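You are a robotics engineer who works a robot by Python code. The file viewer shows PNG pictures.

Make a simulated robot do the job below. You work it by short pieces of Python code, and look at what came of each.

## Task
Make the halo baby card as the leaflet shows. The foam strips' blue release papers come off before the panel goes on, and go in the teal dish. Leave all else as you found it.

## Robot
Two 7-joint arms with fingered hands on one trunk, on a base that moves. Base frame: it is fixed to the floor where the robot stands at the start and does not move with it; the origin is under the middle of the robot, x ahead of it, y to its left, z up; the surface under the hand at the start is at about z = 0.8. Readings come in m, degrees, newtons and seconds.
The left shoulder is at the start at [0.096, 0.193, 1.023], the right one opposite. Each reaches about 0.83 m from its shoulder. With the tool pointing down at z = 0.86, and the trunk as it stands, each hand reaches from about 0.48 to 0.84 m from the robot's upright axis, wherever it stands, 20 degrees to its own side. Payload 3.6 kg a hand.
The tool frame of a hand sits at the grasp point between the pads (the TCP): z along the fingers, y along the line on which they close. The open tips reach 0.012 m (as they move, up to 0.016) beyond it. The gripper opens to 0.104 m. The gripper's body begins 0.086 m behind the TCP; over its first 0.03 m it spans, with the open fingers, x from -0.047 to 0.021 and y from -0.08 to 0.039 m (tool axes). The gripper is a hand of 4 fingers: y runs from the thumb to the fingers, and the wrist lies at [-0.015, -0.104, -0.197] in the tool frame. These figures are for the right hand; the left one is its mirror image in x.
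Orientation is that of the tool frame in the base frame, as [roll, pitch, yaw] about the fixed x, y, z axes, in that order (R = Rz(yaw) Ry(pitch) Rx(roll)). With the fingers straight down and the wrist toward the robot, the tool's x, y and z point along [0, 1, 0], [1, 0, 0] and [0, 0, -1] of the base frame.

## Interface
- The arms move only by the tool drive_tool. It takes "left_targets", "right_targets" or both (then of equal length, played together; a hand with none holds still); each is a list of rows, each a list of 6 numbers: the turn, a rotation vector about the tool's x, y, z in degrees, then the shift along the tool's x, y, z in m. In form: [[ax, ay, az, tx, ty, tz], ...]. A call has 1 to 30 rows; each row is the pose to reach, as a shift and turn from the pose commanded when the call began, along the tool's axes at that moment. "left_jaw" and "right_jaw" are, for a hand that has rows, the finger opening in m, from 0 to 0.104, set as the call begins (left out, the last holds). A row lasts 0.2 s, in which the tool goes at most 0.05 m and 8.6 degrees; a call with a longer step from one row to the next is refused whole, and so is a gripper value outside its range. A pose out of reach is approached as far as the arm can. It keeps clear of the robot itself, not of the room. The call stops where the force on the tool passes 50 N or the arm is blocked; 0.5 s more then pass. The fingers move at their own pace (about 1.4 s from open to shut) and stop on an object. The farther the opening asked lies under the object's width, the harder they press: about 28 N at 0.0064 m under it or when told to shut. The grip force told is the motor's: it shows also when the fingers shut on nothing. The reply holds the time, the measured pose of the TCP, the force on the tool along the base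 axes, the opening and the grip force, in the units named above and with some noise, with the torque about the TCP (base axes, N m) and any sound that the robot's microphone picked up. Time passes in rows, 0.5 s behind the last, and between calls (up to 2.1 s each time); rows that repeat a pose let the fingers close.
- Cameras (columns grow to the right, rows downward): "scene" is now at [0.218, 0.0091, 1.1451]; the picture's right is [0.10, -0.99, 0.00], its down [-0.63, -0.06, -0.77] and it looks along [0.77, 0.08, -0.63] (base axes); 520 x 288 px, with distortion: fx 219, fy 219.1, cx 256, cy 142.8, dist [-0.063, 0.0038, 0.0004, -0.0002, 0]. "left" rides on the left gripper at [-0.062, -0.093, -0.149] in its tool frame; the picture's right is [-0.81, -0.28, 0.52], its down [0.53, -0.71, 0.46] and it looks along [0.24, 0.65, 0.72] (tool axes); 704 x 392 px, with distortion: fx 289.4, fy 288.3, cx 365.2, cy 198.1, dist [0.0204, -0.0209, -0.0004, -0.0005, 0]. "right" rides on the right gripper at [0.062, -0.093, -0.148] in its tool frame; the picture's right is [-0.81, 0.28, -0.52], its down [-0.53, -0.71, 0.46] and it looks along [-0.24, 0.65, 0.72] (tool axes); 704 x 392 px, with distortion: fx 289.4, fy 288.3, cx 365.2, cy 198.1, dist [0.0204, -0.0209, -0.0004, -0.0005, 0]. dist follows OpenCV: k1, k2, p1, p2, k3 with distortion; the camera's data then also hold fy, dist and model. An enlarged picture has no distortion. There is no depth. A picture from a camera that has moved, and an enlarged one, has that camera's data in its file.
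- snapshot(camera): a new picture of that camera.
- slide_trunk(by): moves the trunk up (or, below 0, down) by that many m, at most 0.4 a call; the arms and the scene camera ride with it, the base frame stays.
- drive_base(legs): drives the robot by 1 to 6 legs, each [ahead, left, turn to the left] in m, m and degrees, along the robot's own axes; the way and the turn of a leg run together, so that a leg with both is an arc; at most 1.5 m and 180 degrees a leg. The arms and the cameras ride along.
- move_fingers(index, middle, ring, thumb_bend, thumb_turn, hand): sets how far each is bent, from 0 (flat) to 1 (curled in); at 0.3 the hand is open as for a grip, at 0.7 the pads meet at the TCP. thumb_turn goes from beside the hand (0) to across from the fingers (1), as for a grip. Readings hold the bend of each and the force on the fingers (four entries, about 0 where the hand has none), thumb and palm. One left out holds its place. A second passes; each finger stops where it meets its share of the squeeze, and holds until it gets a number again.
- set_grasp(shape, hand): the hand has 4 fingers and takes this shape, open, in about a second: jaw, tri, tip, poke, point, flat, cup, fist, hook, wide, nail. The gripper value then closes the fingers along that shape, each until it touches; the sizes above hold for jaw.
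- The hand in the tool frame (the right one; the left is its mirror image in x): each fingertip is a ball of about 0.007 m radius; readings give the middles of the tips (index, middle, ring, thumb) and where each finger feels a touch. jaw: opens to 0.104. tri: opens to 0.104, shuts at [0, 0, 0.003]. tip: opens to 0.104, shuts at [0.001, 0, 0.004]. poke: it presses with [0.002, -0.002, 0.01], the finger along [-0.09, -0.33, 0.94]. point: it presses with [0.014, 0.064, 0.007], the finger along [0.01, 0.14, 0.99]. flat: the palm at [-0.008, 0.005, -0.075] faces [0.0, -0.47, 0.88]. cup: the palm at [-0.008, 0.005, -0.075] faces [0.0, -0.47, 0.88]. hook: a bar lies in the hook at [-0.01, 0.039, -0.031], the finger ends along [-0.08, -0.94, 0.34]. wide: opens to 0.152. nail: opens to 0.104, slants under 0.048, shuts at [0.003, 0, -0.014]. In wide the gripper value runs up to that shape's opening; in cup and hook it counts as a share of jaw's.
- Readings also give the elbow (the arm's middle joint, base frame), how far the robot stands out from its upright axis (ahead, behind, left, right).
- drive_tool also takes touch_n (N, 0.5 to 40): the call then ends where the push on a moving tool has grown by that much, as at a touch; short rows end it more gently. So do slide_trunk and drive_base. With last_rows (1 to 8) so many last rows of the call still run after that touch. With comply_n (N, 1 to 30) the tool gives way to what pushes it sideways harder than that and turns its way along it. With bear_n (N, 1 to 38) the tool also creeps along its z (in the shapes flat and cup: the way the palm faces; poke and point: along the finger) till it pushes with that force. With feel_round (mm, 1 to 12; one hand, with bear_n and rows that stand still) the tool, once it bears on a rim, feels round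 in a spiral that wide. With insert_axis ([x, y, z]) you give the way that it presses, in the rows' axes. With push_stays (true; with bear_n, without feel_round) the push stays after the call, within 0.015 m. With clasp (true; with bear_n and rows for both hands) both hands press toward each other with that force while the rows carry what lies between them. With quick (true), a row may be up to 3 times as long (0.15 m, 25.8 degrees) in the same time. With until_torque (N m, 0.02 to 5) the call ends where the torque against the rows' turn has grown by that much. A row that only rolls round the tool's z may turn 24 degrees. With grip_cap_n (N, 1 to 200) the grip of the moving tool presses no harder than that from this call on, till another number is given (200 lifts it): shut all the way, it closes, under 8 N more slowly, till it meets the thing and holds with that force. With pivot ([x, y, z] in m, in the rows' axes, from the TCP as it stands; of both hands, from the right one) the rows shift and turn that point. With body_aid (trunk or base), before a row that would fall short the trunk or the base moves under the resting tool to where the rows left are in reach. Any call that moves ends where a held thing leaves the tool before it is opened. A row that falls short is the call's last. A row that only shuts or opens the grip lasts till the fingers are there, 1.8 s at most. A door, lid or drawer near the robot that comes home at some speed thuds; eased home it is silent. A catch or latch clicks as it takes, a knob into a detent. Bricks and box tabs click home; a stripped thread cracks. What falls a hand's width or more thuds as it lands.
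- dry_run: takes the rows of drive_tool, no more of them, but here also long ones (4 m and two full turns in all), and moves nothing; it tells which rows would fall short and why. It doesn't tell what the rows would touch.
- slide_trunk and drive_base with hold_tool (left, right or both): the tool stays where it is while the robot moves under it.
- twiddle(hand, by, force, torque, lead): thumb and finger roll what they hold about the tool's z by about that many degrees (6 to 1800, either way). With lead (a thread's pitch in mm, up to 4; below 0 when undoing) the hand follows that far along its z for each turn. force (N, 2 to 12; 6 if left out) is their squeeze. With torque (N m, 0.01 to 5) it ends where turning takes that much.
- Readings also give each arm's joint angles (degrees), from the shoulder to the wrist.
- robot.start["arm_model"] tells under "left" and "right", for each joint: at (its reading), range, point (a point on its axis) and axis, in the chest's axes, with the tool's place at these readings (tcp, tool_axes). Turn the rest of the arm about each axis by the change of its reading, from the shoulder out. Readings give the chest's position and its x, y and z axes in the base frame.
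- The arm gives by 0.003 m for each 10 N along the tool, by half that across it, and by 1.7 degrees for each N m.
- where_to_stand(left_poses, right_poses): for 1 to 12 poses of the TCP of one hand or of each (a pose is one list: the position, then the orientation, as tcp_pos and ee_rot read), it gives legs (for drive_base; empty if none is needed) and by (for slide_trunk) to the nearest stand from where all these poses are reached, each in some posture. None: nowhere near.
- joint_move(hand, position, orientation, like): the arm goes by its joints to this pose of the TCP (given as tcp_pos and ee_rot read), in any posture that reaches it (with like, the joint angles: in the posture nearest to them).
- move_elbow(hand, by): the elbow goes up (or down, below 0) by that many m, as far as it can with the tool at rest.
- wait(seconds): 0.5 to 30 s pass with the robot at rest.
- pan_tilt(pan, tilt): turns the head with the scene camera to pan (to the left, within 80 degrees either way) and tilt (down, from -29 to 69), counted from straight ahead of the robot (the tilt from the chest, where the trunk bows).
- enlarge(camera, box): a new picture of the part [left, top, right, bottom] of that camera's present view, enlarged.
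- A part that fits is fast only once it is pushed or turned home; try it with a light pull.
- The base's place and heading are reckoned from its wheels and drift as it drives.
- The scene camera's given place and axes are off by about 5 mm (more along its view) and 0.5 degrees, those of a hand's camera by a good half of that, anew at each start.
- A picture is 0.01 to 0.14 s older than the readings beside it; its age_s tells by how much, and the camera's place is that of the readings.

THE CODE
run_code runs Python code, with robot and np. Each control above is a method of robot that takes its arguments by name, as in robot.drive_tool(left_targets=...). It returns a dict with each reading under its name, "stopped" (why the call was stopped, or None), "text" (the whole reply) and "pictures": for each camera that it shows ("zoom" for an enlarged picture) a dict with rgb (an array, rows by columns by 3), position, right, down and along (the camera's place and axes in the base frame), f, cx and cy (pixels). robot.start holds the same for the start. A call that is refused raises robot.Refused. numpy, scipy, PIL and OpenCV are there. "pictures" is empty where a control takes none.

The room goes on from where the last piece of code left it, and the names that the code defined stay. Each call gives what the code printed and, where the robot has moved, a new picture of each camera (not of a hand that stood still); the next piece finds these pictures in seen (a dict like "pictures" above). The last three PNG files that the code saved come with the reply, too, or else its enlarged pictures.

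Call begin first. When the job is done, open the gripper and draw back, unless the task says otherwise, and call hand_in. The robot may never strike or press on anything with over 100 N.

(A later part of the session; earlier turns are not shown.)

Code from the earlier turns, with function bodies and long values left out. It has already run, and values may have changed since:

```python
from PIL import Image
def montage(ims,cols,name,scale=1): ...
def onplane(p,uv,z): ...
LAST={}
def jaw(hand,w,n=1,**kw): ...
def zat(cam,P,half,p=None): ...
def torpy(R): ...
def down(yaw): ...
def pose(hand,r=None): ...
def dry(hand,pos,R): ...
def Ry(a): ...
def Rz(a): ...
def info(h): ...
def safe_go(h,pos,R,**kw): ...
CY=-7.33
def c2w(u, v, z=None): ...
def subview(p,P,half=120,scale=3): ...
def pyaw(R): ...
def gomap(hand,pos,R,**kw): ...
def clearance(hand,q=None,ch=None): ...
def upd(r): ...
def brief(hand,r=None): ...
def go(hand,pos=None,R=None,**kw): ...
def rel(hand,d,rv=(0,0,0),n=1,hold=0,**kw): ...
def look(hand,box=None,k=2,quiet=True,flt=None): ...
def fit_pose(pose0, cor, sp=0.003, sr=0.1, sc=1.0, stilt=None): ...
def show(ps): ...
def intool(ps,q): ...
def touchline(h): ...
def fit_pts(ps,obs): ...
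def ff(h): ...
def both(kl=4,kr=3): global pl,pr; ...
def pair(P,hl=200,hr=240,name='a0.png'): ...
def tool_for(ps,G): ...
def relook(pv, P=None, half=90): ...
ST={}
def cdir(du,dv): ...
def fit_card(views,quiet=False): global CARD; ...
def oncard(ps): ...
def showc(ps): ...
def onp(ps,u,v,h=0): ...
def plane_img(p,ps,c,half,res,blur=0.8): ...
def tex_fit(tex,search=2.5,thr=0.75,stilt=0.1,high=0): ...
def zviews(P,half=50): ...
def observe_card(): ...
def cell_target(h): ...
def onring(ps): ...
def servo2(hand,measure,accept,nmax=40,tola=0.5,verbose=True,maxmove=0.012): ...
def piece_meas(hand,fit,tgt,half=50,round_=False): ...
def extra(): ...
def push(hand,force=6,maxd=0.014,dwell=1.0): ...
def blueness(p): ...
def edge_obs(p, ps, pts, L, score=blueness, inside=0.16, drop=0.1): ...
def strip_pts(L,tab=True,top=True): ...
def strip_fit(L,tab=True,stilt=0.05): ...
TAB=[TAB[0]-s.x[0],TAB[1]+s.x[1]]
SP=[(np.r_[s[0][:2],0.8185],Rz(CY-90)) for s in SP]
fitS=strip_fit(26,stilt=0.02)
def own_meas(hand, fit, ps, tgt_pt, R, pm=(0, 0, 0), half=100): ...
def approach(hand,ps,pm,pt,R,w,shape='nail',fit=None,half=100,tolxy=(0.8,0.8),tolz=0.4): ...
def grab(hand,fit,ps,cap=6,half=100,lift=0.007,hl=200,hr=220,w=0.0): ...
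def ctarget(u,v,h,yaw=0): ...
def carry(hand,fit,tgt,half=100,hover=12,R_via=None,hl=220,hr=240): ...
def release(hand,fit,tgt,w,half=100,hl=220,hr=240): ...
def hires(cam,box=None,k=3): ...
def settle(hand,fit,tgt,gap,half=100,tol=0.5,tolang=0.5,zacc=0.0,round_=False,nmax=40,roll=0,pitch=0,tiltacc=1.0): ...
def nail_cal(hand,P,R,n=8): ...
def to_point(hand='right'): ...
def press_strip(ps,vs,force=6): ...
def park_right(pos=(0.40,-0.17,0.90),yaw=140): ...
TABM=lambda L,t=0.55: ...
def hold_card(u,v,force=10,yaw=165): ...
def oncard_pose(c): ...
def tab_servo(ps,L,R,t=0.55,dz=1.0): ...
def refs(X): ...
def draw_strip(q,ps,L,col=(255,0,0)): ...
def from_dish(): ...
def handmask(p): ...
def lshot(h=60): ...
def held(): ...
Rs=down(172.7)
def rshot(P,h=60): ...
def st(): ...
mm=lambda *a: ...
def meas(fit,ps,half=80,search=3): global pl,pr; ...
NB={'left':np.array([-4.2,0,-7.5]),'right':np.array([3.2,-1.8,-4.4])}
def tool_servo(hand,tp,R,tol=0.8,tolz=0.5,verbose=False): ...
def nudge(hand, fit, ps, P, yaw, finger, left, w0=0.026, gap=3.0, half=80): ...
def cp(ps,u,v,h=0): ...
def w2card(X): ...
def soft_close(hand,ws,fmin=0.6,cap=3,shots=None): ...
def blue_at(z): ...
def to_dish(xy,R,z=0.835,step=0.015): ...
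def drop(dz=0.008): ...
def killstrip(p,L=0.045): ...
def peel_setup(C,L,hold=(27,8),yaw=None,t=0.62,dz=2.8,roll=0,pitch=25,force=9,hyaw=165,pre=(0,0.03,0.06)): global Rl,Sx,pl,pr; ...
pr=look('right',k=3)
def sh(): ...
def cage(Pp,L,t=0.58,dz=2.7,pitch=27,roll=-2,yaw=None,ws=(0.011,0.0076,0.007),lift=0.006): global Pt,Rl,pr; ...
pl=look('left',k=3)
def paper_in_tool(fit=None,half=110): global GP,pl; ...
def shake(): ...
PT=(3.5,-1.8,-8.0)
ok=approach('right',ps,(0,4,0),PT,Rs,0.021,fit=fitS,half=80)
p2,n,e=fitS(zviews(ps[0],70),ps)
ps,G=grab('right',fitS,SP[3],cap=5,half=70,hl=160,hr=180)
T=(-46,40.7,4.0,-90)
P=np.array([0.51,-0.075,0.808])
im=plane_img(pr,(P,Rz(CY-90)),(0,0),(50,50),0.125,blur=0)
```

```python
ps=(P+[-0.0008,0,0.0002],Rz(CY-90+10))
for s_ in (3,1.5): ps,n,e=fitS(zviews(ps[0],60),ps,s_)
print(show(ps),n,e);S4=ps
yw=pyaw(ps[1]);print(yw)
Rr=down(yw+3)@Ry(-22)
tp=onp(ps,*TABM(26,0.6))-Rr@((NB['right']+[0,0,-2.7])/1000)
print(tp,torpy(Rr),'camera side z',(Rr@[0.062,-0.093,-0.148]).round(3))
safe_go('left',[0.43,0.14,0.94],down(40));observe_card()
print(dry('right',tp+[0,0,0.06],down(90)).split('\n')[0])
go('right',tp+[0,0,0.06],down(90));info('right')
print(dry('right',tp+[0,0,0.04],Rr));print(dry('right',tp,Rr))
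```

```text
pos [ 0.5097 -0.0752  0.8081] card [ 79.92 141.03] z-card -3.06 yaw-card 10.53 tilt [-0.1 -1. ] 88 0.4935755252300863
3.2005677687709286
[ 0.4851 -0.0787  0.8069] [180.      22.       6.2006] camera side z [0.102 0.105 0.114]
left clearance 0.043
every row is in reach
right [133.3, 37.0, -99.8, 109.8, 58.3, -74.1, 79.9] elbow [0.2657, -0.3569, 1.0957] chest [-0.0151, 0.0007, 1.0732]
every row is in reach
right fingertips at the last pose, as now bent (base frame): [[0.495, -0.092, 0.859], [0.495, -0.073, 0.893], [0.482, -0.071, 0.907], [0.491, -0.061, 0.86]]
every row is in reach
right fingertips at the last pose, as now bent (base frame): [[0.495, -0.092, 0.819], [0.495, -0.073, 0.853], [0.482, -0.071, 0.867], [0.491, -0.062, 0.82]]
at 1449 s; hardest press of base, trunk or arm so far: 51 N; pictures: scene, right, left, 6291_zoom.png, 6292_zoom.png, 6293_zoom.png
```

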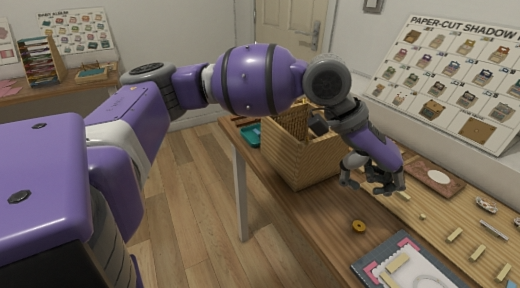

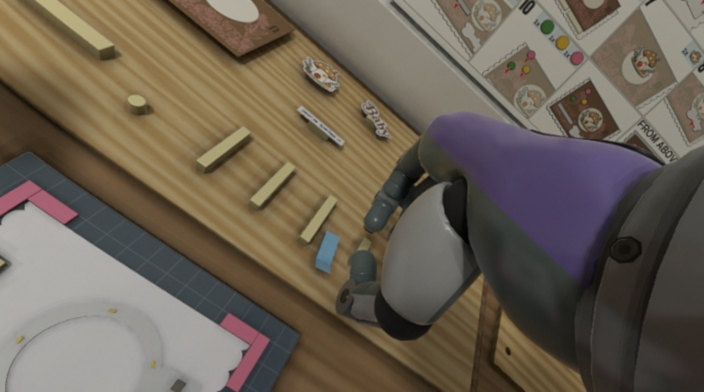

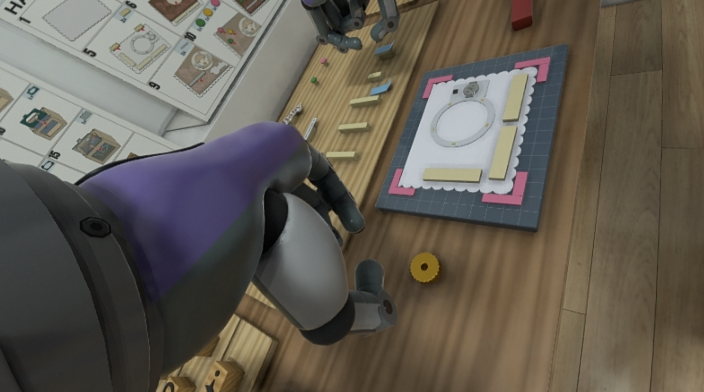

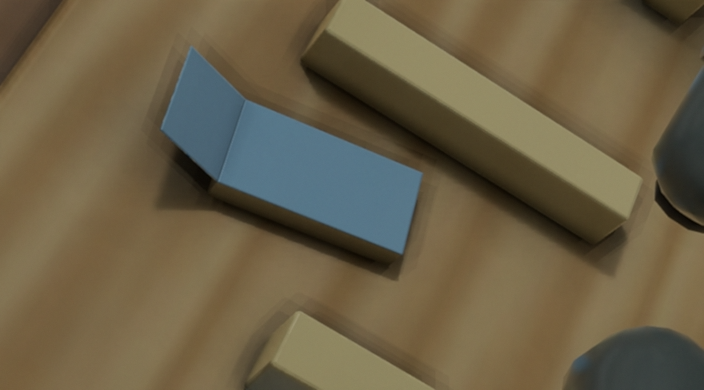

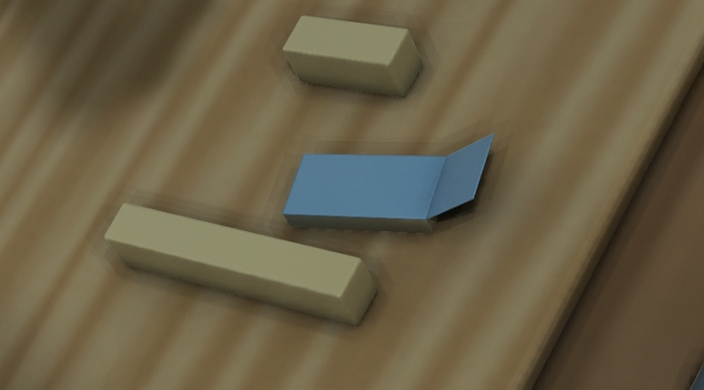

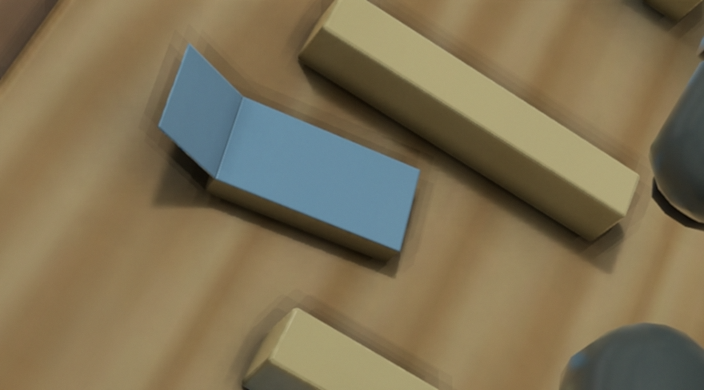

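```python
jaw('right',0.015,3,grip_cap_n=3)
gomap('right',tp+[0,0,0.045],Rr);gomap('right',tp+[0,0,0.016],Rr);info('right')
q=look('right',quiet=False)
m=own_meas('right',fitS,S4,NB['right']+[0,0,-2.7],Rr,TABM(26,0.6),70)
e,a,_=m();print(e*1000,a,(ST['seen']-onp(S4,*TABM(26,0.6)))*1000)
rel('right',-e+[0,0,0.010],-a,n=2)
e,a,_=m();rel('right',-e+[0,0,0.0015],-a,n=4,touch_n=2.5);brief('right')
ok=servo2('right',m,lambda e,a,k:np.linalg.norm(e[:2])<0.7*(1+.03*k) and abs(e[2])<0.35*(1+.02*k) and np.linalg.norm(a)<0.8,tola=0.6)
both(3,3);pair(onp(S4,0,-12),110,160)
```

```text
right [127.2, -4.0, -112.9, 42.4, 90.3, -114.5, 118.3] elbow [0.3082, -0.142, 1.0674] chest [-0.0165, -0.0011, 1.0764]
loc right 11 inl 7 med px 0.56 d [-0.74  0.87 -0.28  0.08  0.24  0.96]
[ 1.7566 -0.1496 15.2338] [ 0.0253 -0.1441  0.0028] [-0.565  -0.4089  0.    ]
right t=1455.5 pos=[0.4838, -0.077, 0.8082] rot=[179.8, 22.1, 6.2] F=[0.7, 0.6, -0.6] w=0.0157 gf=0.0 ff=[0.0, 0.0, 0.0, 0.0, 0.1, 0.0]
   0 [-0.62  0.84  0.46] [-0.34  0.05  0.11] [0.  0.1] -0.6
   1 [0.56 0.57 0.18] [-0.35  0.04  0.06] [0. 0.] -0.1
   2 [-0.39 -0.82  0.16] [-0.3   0.04 -0.  ] [0.1 0. ] -0.2
   3 [-0.06 -0.38  0.21] [-0.29  0.07  0.01] [0.1 0. ] 0.2
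servo ok after 3 [-0.06 -0.38  0.21] [-0.29  0.07  0.01]
at 1457 s; hardest press of base, trunk or arm so far: 51 N; pictures: scene, right, a0.png
```

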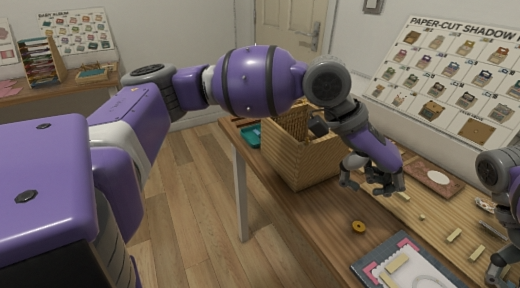

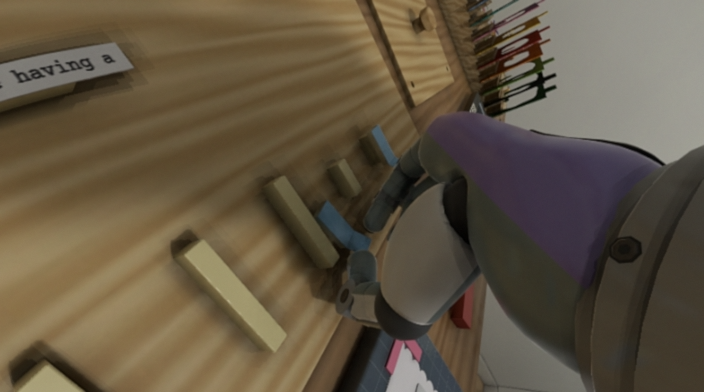

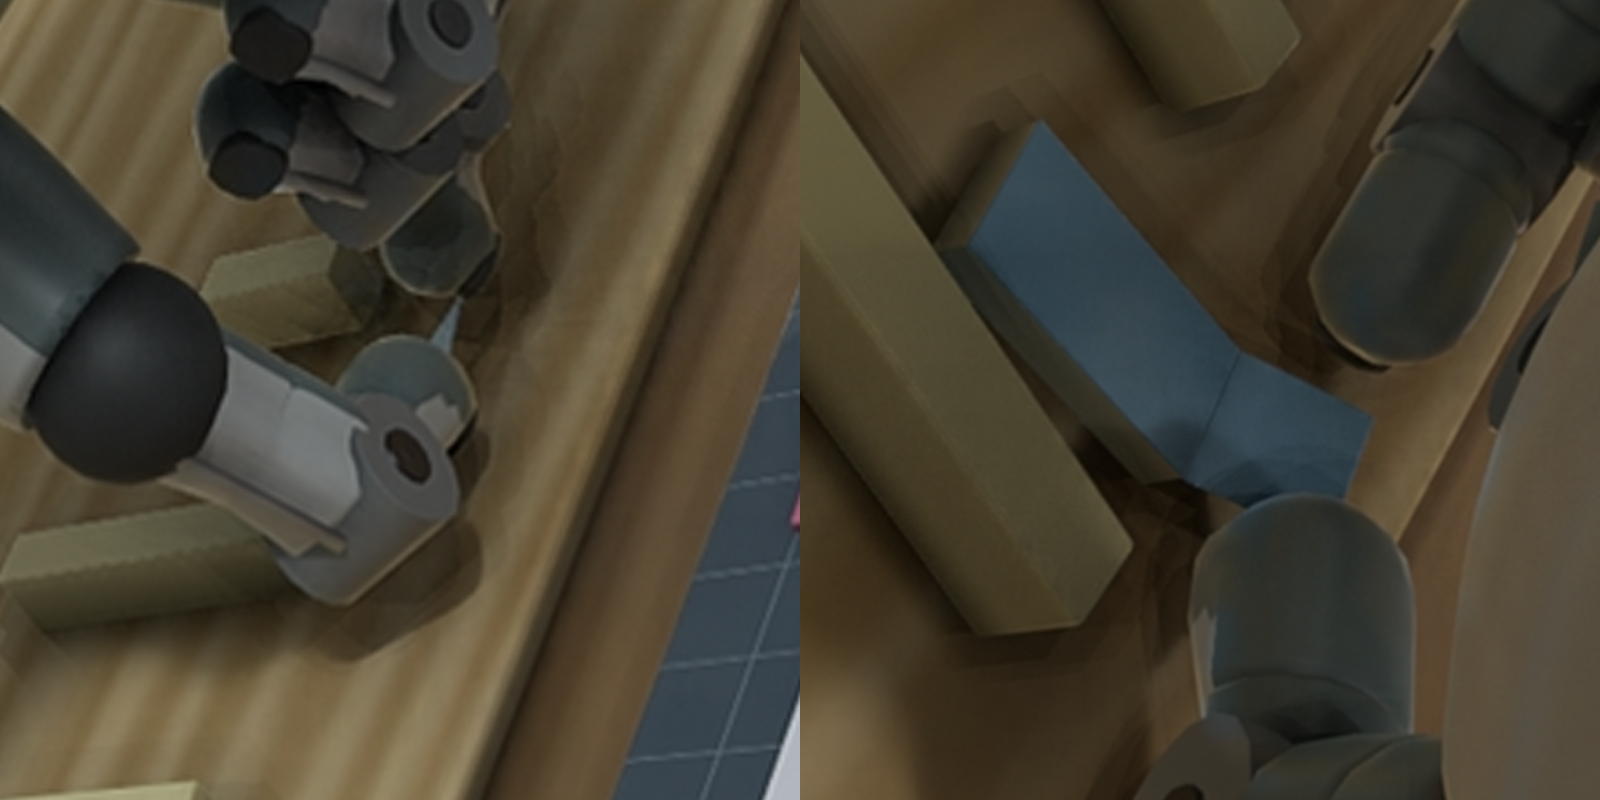

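```python
ims=[]
def rsh(h=70):
    c,Rq=pose('right');z=zat('right',c+Rq@np.array([0.012,0,-0.010]),h);ims.append(z);return z
def sr(): print(LAST['clock'],LAST['right_tcp_pos'],LAST['right_grip_width'],ff('right')[[0,4]],[l[12:] for l in LAST['text'].split('\n') if l.startswith('right_touch')],LAST['stopped'],extra())
soft_close('right',[0.011,0.0074,0.0066,0.006],fmin=0.8);rsh()
rel('right',[0,0,0.006],n=6,hold=2);sr();rsh()
upd(robot.wait(seconds=8));sr();rsh()
montage(ims,2,'a0.png')
```

```text
0.011 0.0115 [0. 0.] [] None
0.0074 0.0075 [1.3 0.2] [' [[0.0027, 0.0056, -0.0076], -, -, -]'] None
0.0066 0.0074 [1.9 1. ] [' [[0.0021, 0.0065, -0.0081], -, -, [0.0027, -0.0063, -0.0089]]'] None
1464.8 [0.4831, -0.0788, 0.8127] 0.0066 [0. 0.] [] None []
1472.8 [0.4832, -0.0788, 0.8127] 0.0066 [0. 0.] [] None []
at 1473 s; hardest press of base, trunk or arm so far: 51 N; pictures: scene, right, a0.png
```

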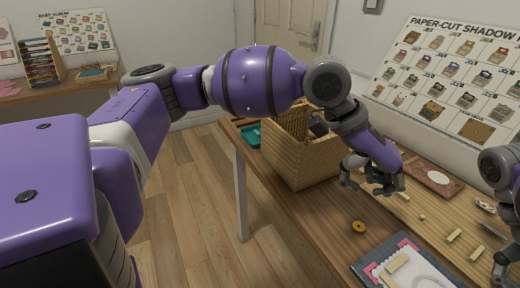

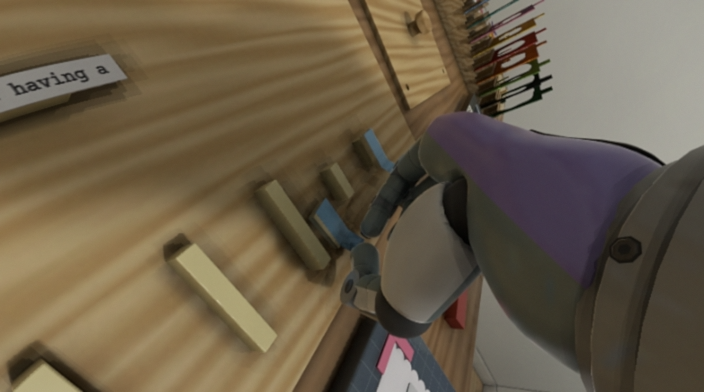

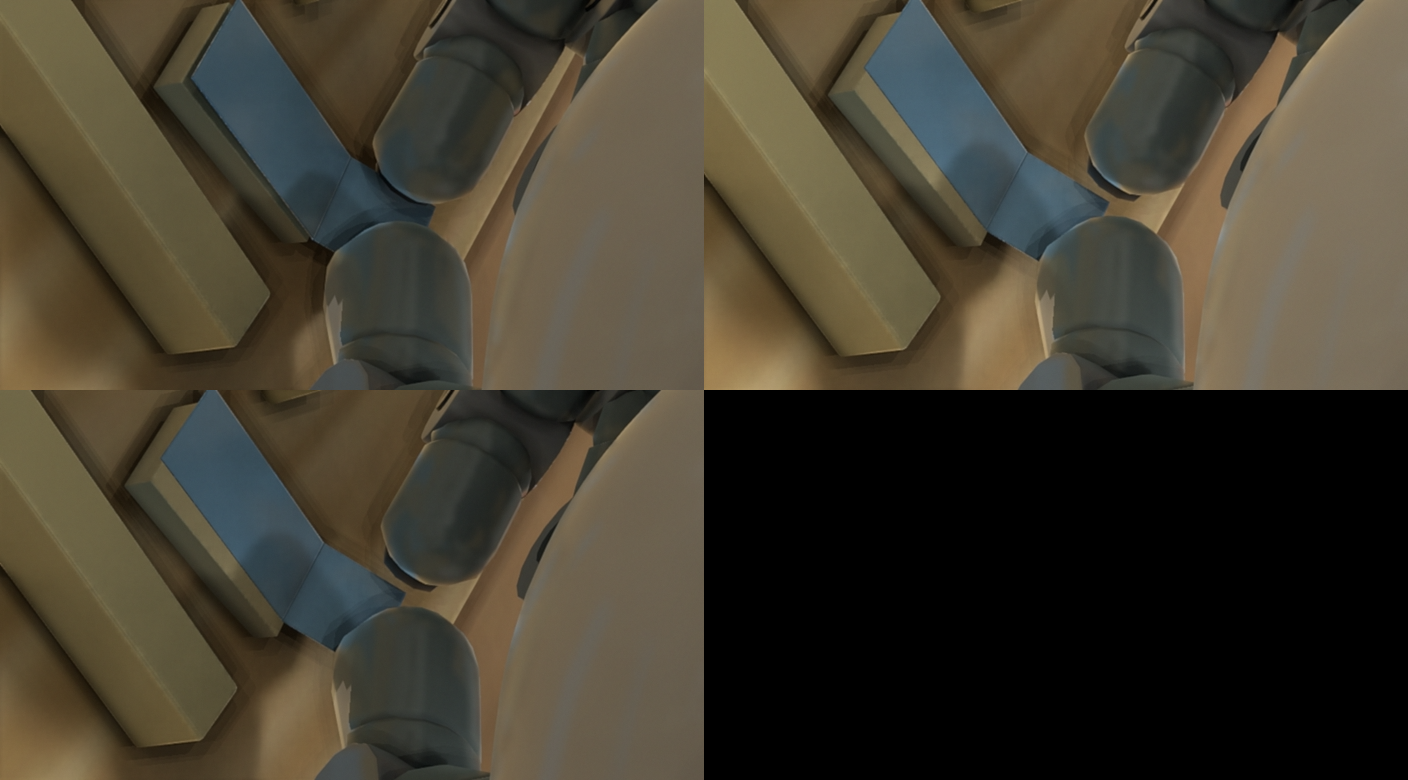

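```python
jaw('right',0.015,4);rel('right',[-0.004,0,0.012],n=4)
both(3,3);Pp=S4
for s_ in (3,2,1.2): Pp,n,e=strip_fit(26,True,0.01)([relook(pr,Pp[0],70)],Pp,s_)
o=np.array(pr['position']);Pp=(o+(Pp[0]-o)*(S4[0][2]-o[2])/(Pp[0][2]-o[2]),Rz(pyaw(Pp[1])-90))
print(show(Pp),n,e,show(S4))
qs=[subview(p,Pp[0],h,400/h) for p,h in ((pl,100),(pr,160))]
for q in qs: draw_strip(q,Pp,26)
montage(qs,2,'a0.png')
```

```text
pos [ 0.5086 -0.0803  0.8081] card [ 85.1  140.63] z-card -3.06 yaw-card 7.95 tilt [-0.  0.] 43 0.19567536326906843 pos [ 0.5097 -0.0752  0.8081] card [ 79.92 141.03] z-card -3.06 yaw-card 10.53 tilt [-0.1 -1. ]
at 1475 s; hardest press of base, trunk or arm so far: 51 N; pictures: scene, right, a0.png
```

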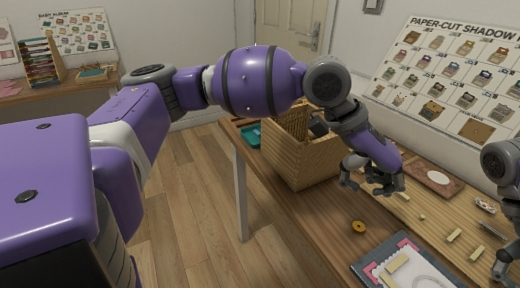

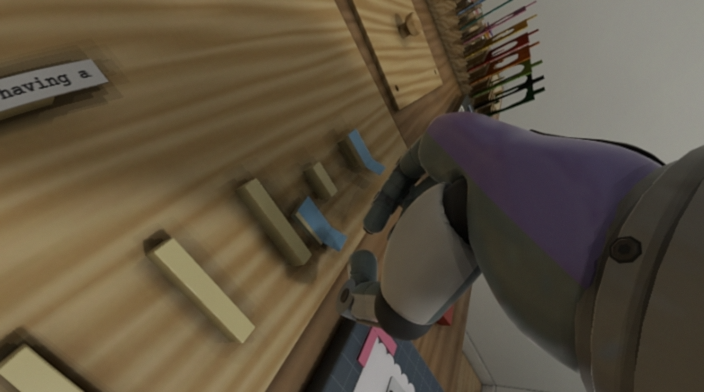

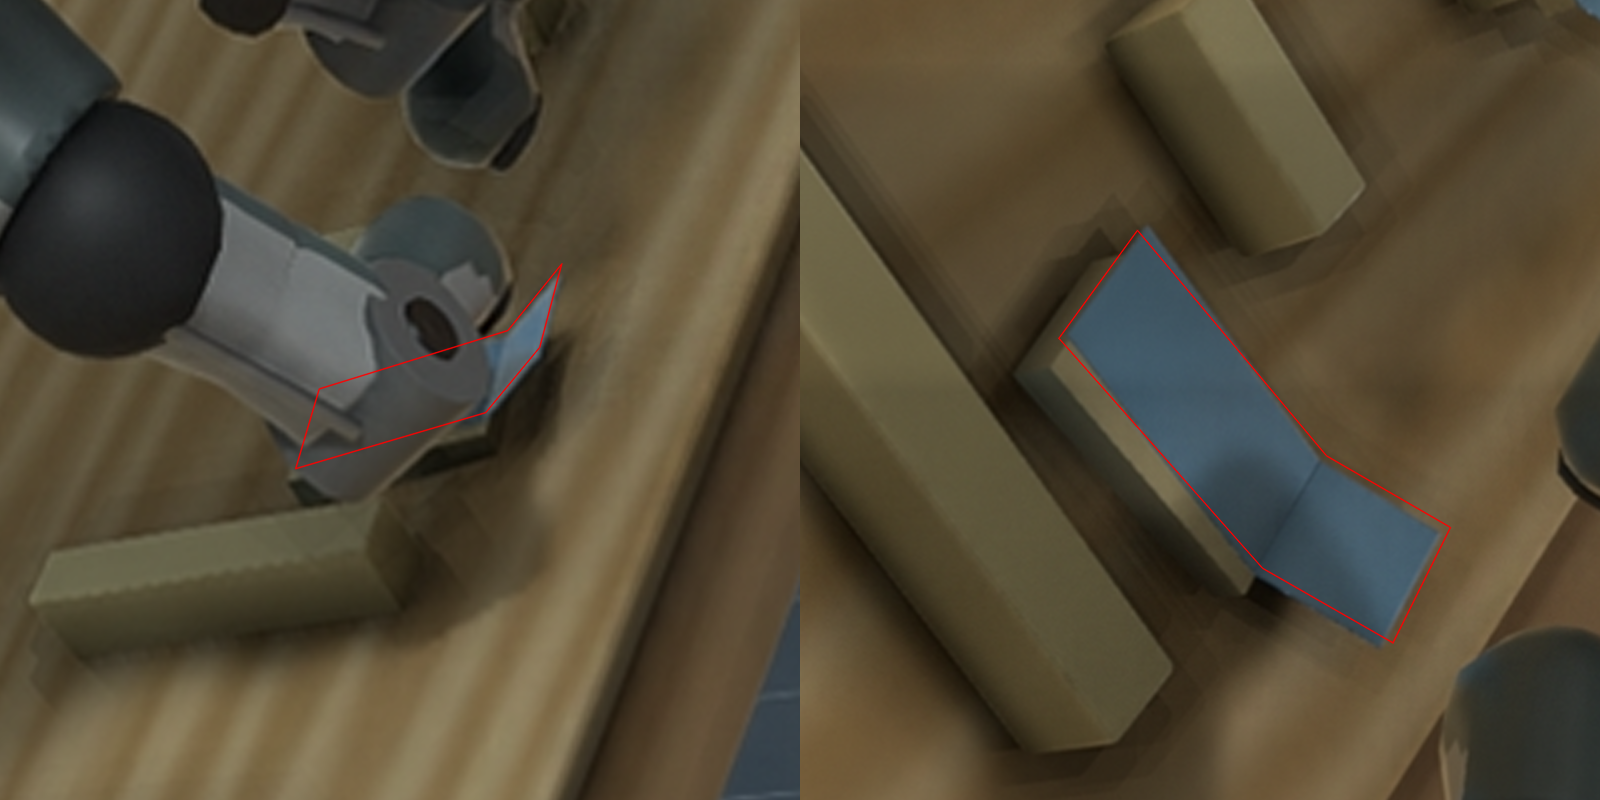

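```python
MS=[mm(6.35,13,0),mm(-6.35,13,0),mm(6.35,-13,0),mm(-6.35,-13,0),mm(6.35,-13-TAB[0],TAB[1]),mm(-6.35,-13-TAB[0],TAB[1])]
def planar_fit(q,Ms,uvs,z):
    W=np.array([onplane(q,np.array(uv,float),z+m_[2]) for m_,uv in zip(Ms,uvs)])[:,:2];A=np.array(Ms)[:,:2]
    a=A-A.mean(0);b=W-W.mean(0);th=np.arctan2((a[:,0]*b[:,1]-a[:,1]*b[:,0]).sum(),(a*b).sum());R=Rz(np.degrees(th))
    t=W.mean(0)-R[:2,:2]@A.mean(0);print('res',((A@R[:2,:2].T+t-W)*1000).round(1).tolist());return np.r_[t,z],R
Pp=planar_fit(qs[1],MS,[(347,226),(270,341),(520,461),(453,573),(640,535),(581,647)],S4[0][2]);print(show(Pp))
Rr=down(pyaw(Pp[1]))@Ry(-26)
tp=onp(Pp,*TABM(26,0.58))-Rr@((NB['right']+[0,0.8,-2.7])/1000)
print(dry('right',tp,Rr).split('\n')[0])
gomap('right',tp+[0,0,0.012],Rr);ok=tool_servo('right',tp,Rr,tol=0.6,tolz=0.35,verbose=True)
ims=[];rsh();montage(ims,1,'a0.png');sr()
```

```text
res [[0.2, 0.4], [1.3, -0.0], [-0.5, -0.1], [-0.0, -0.3], [-0.8, -0.1], [-0.3, 0.1]]
pos [ 0.5087 -0.0802  0.8081] card [ 85.03 140.73] z-card -3.06 yaw-card 4.85 tilt [-0.  0.]
every row is in reach
   0 [0.71 0.74 1.75] [-0.02 -0.02  0.1 ] [0.1 0. ] 0.9
   1 [ 0.01 -0.68 -0.19] [ 0.08 -0.08  0.1 ] [0. 0.] -0.4
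   2 [0.14 0.29 0.32] [ 0.11 -0.21  0.  ] [0.1 0.1] -0.5
servo ok after 2 [0.14 0.29 0.32] [ 0.11 -0.21  0.  ]
1479.0 [0.4834, -0.0789, 0.8073] 0.015 [0.1 0.1] [] None []
at 1479 s; hardest press of base, trunk or arm so far: 51 N; pictures: scene, right, a0.png
```

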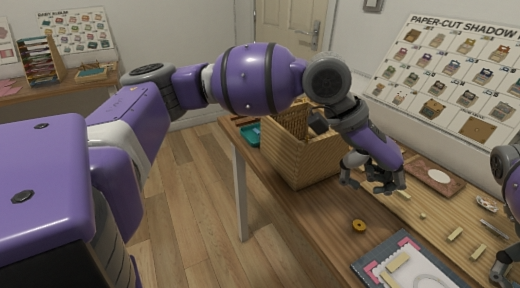

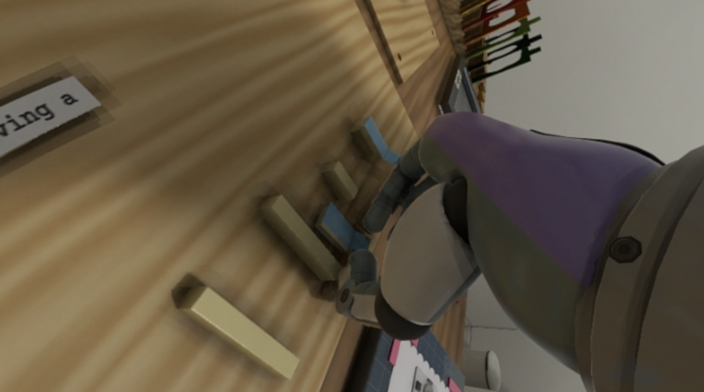

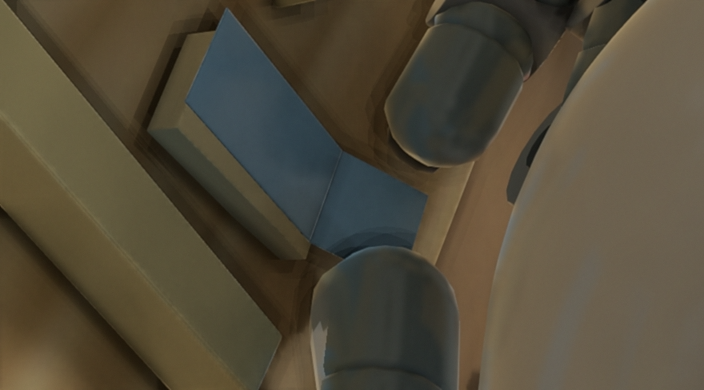

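```python
pr=look('right',k=3);z2=relook(pr,onp(Pp,0,-5),55);z1=relook(pl,onp(Pp,0,-15),20)
obs=[(qs[1],m_,uv) for m_,uv in zip(MS,[(347,226),(270,341),(520,461),(453,573),(640,535),(581,647)])]
P6,e=fit_pose(Pp,[(v,m_,np.array(uv,float)) for v,m_,uv in obs],sp=0.002,sr=0.5);print(show(P6),e.round(1))
for z in (z1,z2): draw_strip(z,P6,26)
montage([z2,z1],2,'a0.png')
c,Rq=pr['tcp'];print([(Rq.T@(onp(P6,s*6.35,*TABM(26,0.58)[1:])-c)*1000-NB['right']).round(1) for s in (1,-1)])
```

```text
localize: only 3 matches
pos [ 0.5081 -0.0803  0.808 ] card [ 85.21 140.17] z-card -3.24 yaw-card 8.22 tilt [0.2 4.3] [ 0.4  6.  -0.7  0.  -0.2 -1.   2.8 -0.5 -0.7  0.8  0.7  4.2]
[array([-0.3,  8.2, -0.4]), array([-0.9, -4.5,  0. ])]
at 1479 s; hardest press of base, trunk or arm so far: 51 N; pictures: a0.png
```

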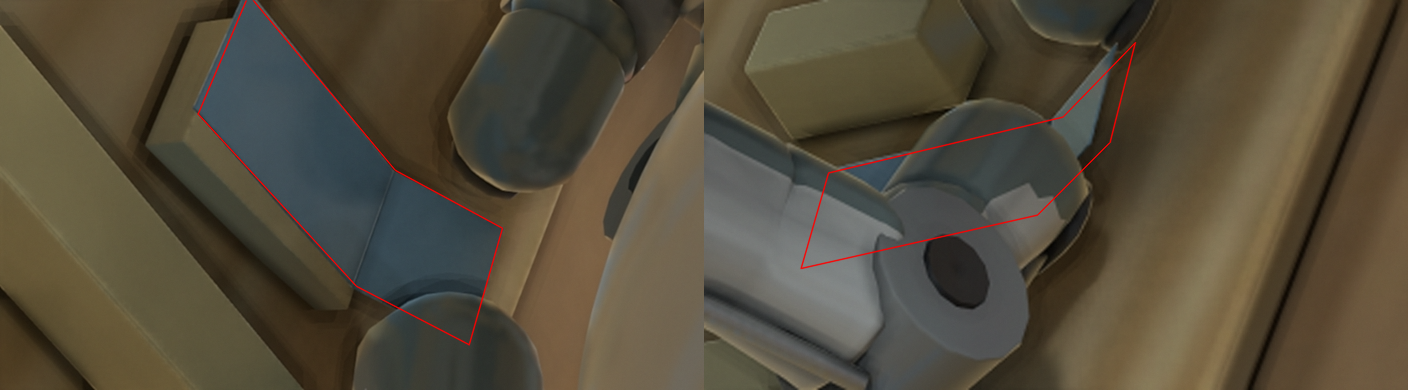

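```python
ims=[]
soft_close('right',[0.011,0.0072],fmin=0.3);rsh()
rel('right',[0,0,0.006],n=8,hold=2);sr();rsh()
montage(ims,2,'a0.png')
```

```text
0.011 0.0115 [0.1 0. ] [] None
0.0072 0.0076 [2.3 1.5] [' [[0.0018, 0.0061, -0.0095], -, -, [0.0044, -0.0062, -0.0091]]'] None
1484.3 [0.4833, -0.0794, 0.813] 0.0076 [2.3 1.7] [' [[0.001, 0.0059, -0.0092], -, -, [0.004, -0.0064, -0.0091]]'] None []
at 1484 s; hardest press of base, trunk or arm so far: 51 N; pictures: scene, right, a0.png
```

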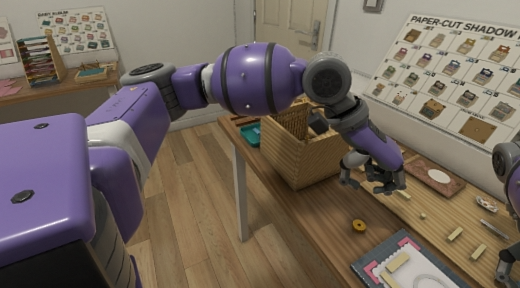

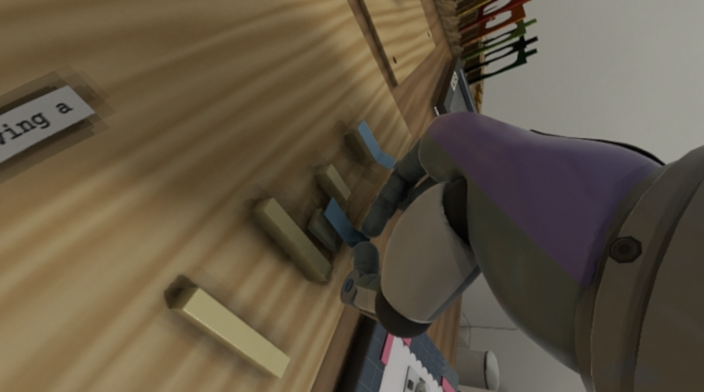

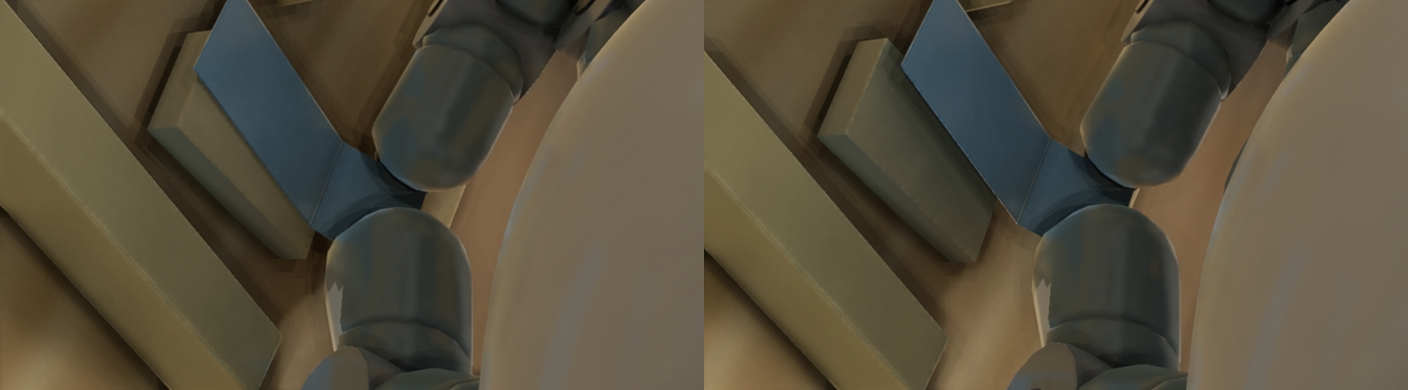

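```python
fitSp=strip_fit(26,False,0.3)
rel('right',[0,0,0.03],n=6)
Rr2=down(CY+90)@Ry(-26)
tp2=c2w(60,-35,0.845)
go('right',[0.45,-0.06,0.85],down(45)@Ry(-26),step=0.015,astep=4);sr()
print(dry('right',tp2,Rr2).split('\n')[0]);go('right',tp2,Rr2,step=0.015,astep=4);sr();info('right')
both(3,3);c,Rq=pr['tcp'];qs=pair(c+Rq@mm(15,0,-12),130,160)
```

```text
1488.8 [0.449, -0.0586, 0.8491] 0.0076 [2.2 1.4] [' [[0.0023, 0.0068, -0.0091], -, -, [0.0033, -0.0052, -0.0086]]'] None []
every row is in reach
1491.2 [0.3376, -0.035, 0.8463] 0.0075 [2.3 1.4] [' [[0.0024, 0.0051, -0.0083], -, -, [0.0043, -0.0054, -0.0093]]'] None []
right [148.0, 4.6, -117.0, 120.8, 76.6, -95.4, 111.8] elbow [0.2926, -0.1921, 1.1802] chest [-0.0165, 0.0001, 1.0778]
at 1491 s; hardest press of base, trunk or arm so far: 51 N; pictures: scene, right, a0.png
```

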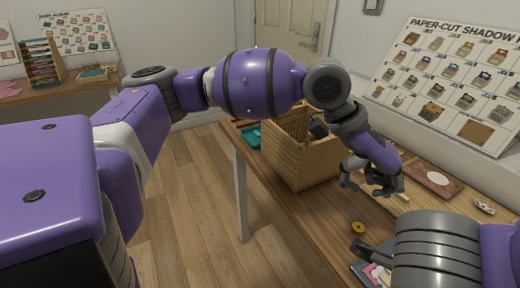

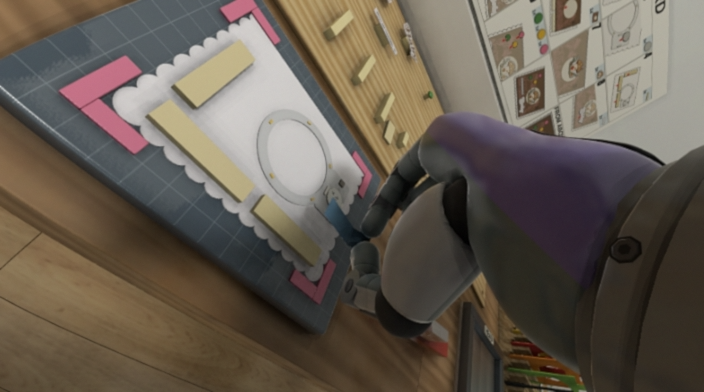

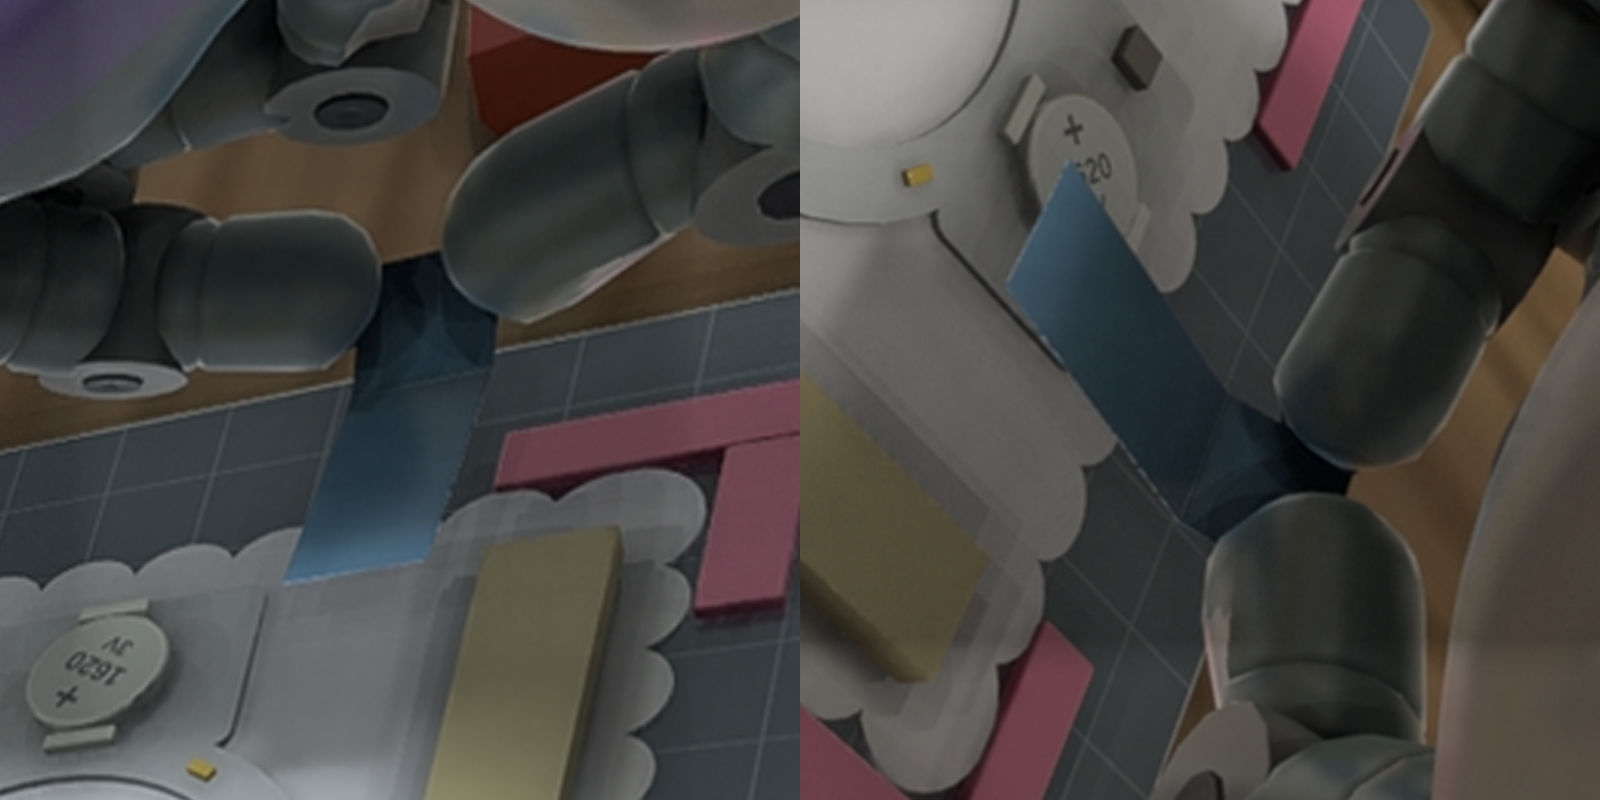

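```python
obs=[(qs[0],m_,uv) for m_,uv in zip(MS,[(284,584),(426,561),(351,398),(487,367)])]+[(qs[1],m_,uv) for m_,uv in zip(MS,[(271,161),(207,287),(430,397),(381,522)])]
fit_card([pl,pr]);Pp,e=fit_pts(ctarget(40,-35,40,90),obs);print(showc(Pp),e.round(1))
ST['G']=intool(Pp,pr);ST['obs']=pl
tp,R=tool_for(ctarget(43.5,-40.7,10,90),ST['G']);print(torpy(R));gomap('right',tp,R,step=0.008,astep=3)
tp,R=tool_for(ctarget(43.5,-40.7,5.3,90),ST['G']);tool_servo('right',tp,R,tol=0.8,tolz=0.5);sr()
jaw('right',0.016,5);rel('right',cdir(4,0)+[0,0,0.015],n=5);rel('right',cdir(15,0)+[0,0,0.025],n=5)
safe_go('right',[0.43,-0.11,0.865],down(165))
both(3,3);fit_card([pl,pr]);Pp=ctarget(43.5,-40.7,4.1,90)
for s_ in (4,2): Pp,n,e=fitS(zviews(Pp[0],60),Pp,s_)
print(showc(Pp),n,e)
qs=[subview(p,Pp[0],h,400/h) for p,h in ((pl,130),(pr,130))]
for q in qs: draw_strip(q,Pp,26)
montage(qs,2,'a0.png')
```

```text
card pos [0.3801 0.0216 0.8112] card [0.4  0.15] z-card -0.02 yaw-card 0.04 tilt [-0.  0.] 48 0.22
on card [ 35.   -34.29  36.16] yaw 88.11 tilt [-2.2  4.5] [-1.7 -0.4 -0.6 -1.4 -0.2 -2.1  4.1 -0.4 -1.1 -0.1 -0.3  0.3 -0.3 -2.3 -0.5  0.2]
[177.9978  30.5578  83.6038]
servo ok after 3 [ 0.02  0.02 -0.07] [0.12 0.   0.05]
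1494.2 [0.3319, -0.0417, 0.8172] 0.0075 [2.2 1.4] [' [[0.0015, 0.0054, -0.0084], -, -, [0.0047, -0.0061, -0.0091]]'] None []
card pos [0.3801 0.0216 0.8112] card [0.42 0.22] z-card -0.05 yaw-card 0.05 tilt [-0.  0.] 52 0.18
on card [ 41.42 -42.08   4.22] yaw 93.90 tilt [ 0.1 -0.9] 88 0.521276487590826
at 1502 s; hardest press of base, trunk or arm so far: 51 N; pictures: scene, right, a0.png
```

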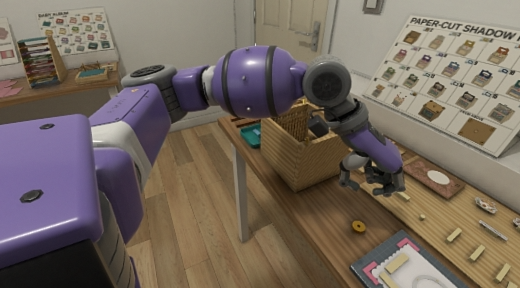

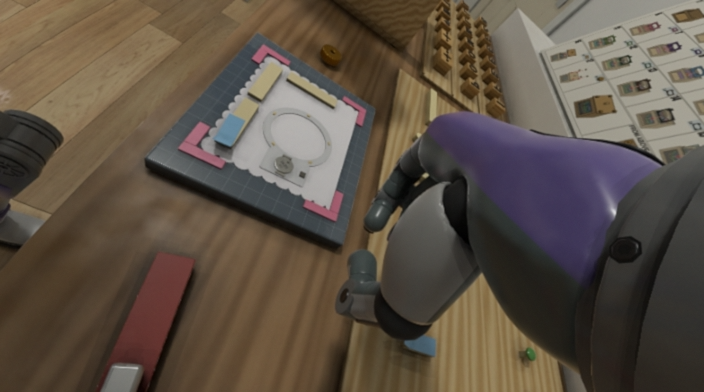

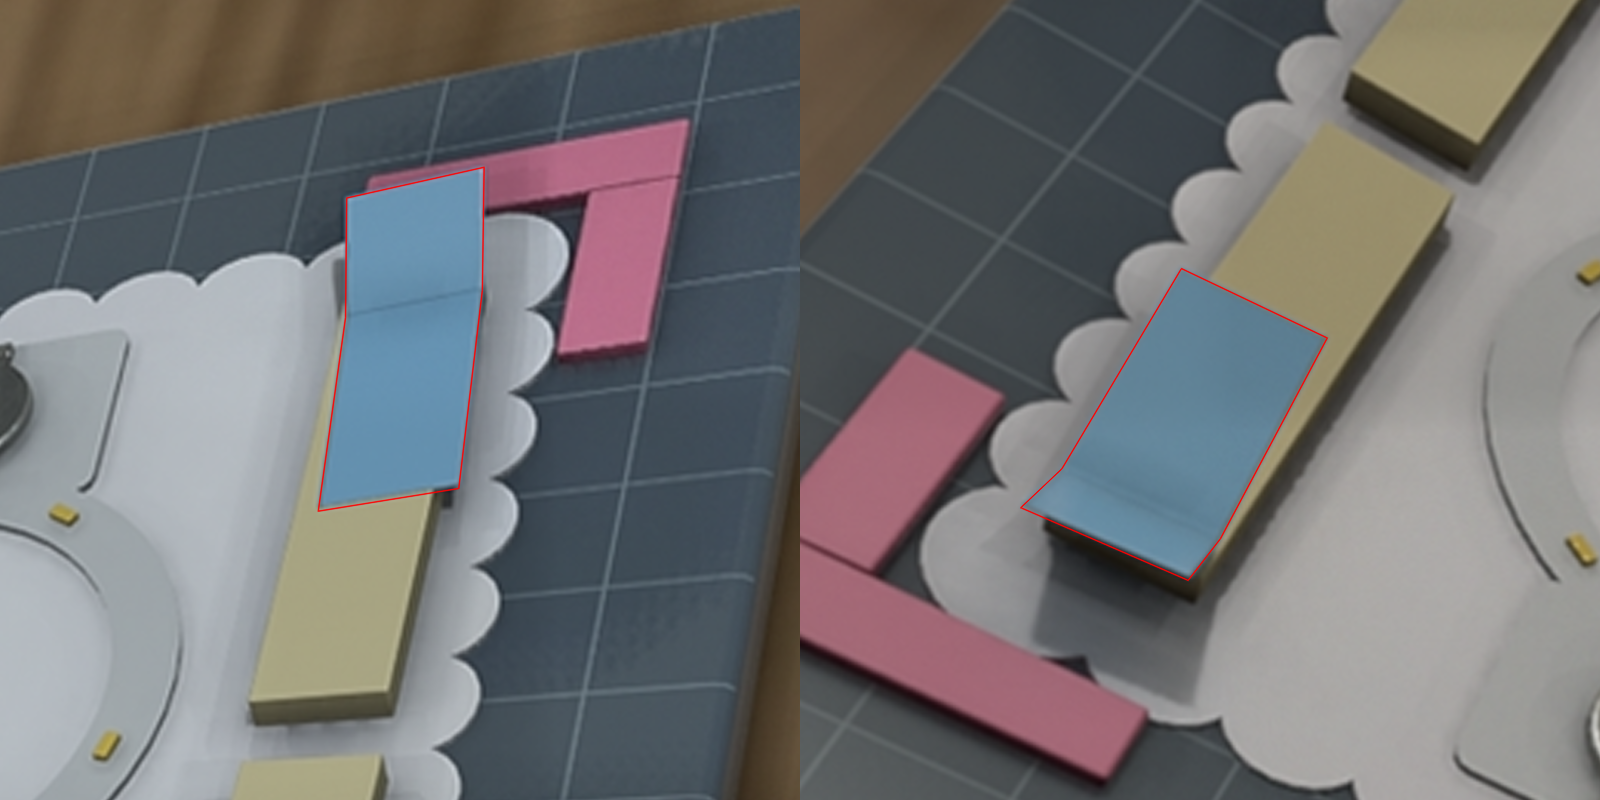

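```python
jaw('left',0.015,3,grip_cap_n=3)
yw=CY+oncard(Pp)[1]
safe_go('left',c2w(30,-30,0.87),down(yw)@Ry(-21));info('left')
ims=[];cage(Pp,26,t=0.63,dz=2.7,pitch=-21,roll=0,yaw=yw,ws=(0.011,0.0073));montage(ims,2,'a0.png')
```

```text
left [109.2, 40.2, -79.3, 137.8, 44.2, -81.8, 99.0] elbow [0.2473, 0.3761, 1.0055] chest [-0.0171, 0.0006, 1.0777]
left t=1507.0 pos=[0.3353, -0.0359, 0.8286] rot=[-180.0, 20.5, 86.3] F=[-0.7, -0.2, 1.1] w=0.0142 gf=0.1 ff=[0.0, 0.1, 0.0, 0.0, 0.1, 0.1]
   err [ 0.0037 -0.0016 -0.002 ]
localize: only 0 matches
servo ok after 1 [-0.52  0.1   0.22] [ 0.03 -0.4   0.41]
0.011 0.0106 [0.  0.1] [] None
0.0073 0.0077 [0.  0.1] [] None
1515.2 [0.334, -0.0339, 0.8188] 0.0077 [0.1 0. ] [-0.3, -0.3, -0.1] [] None []
at 1515 s; hardest press of base, trunk or arm so far: 51 N; pictures: scene, left, a0.png
```

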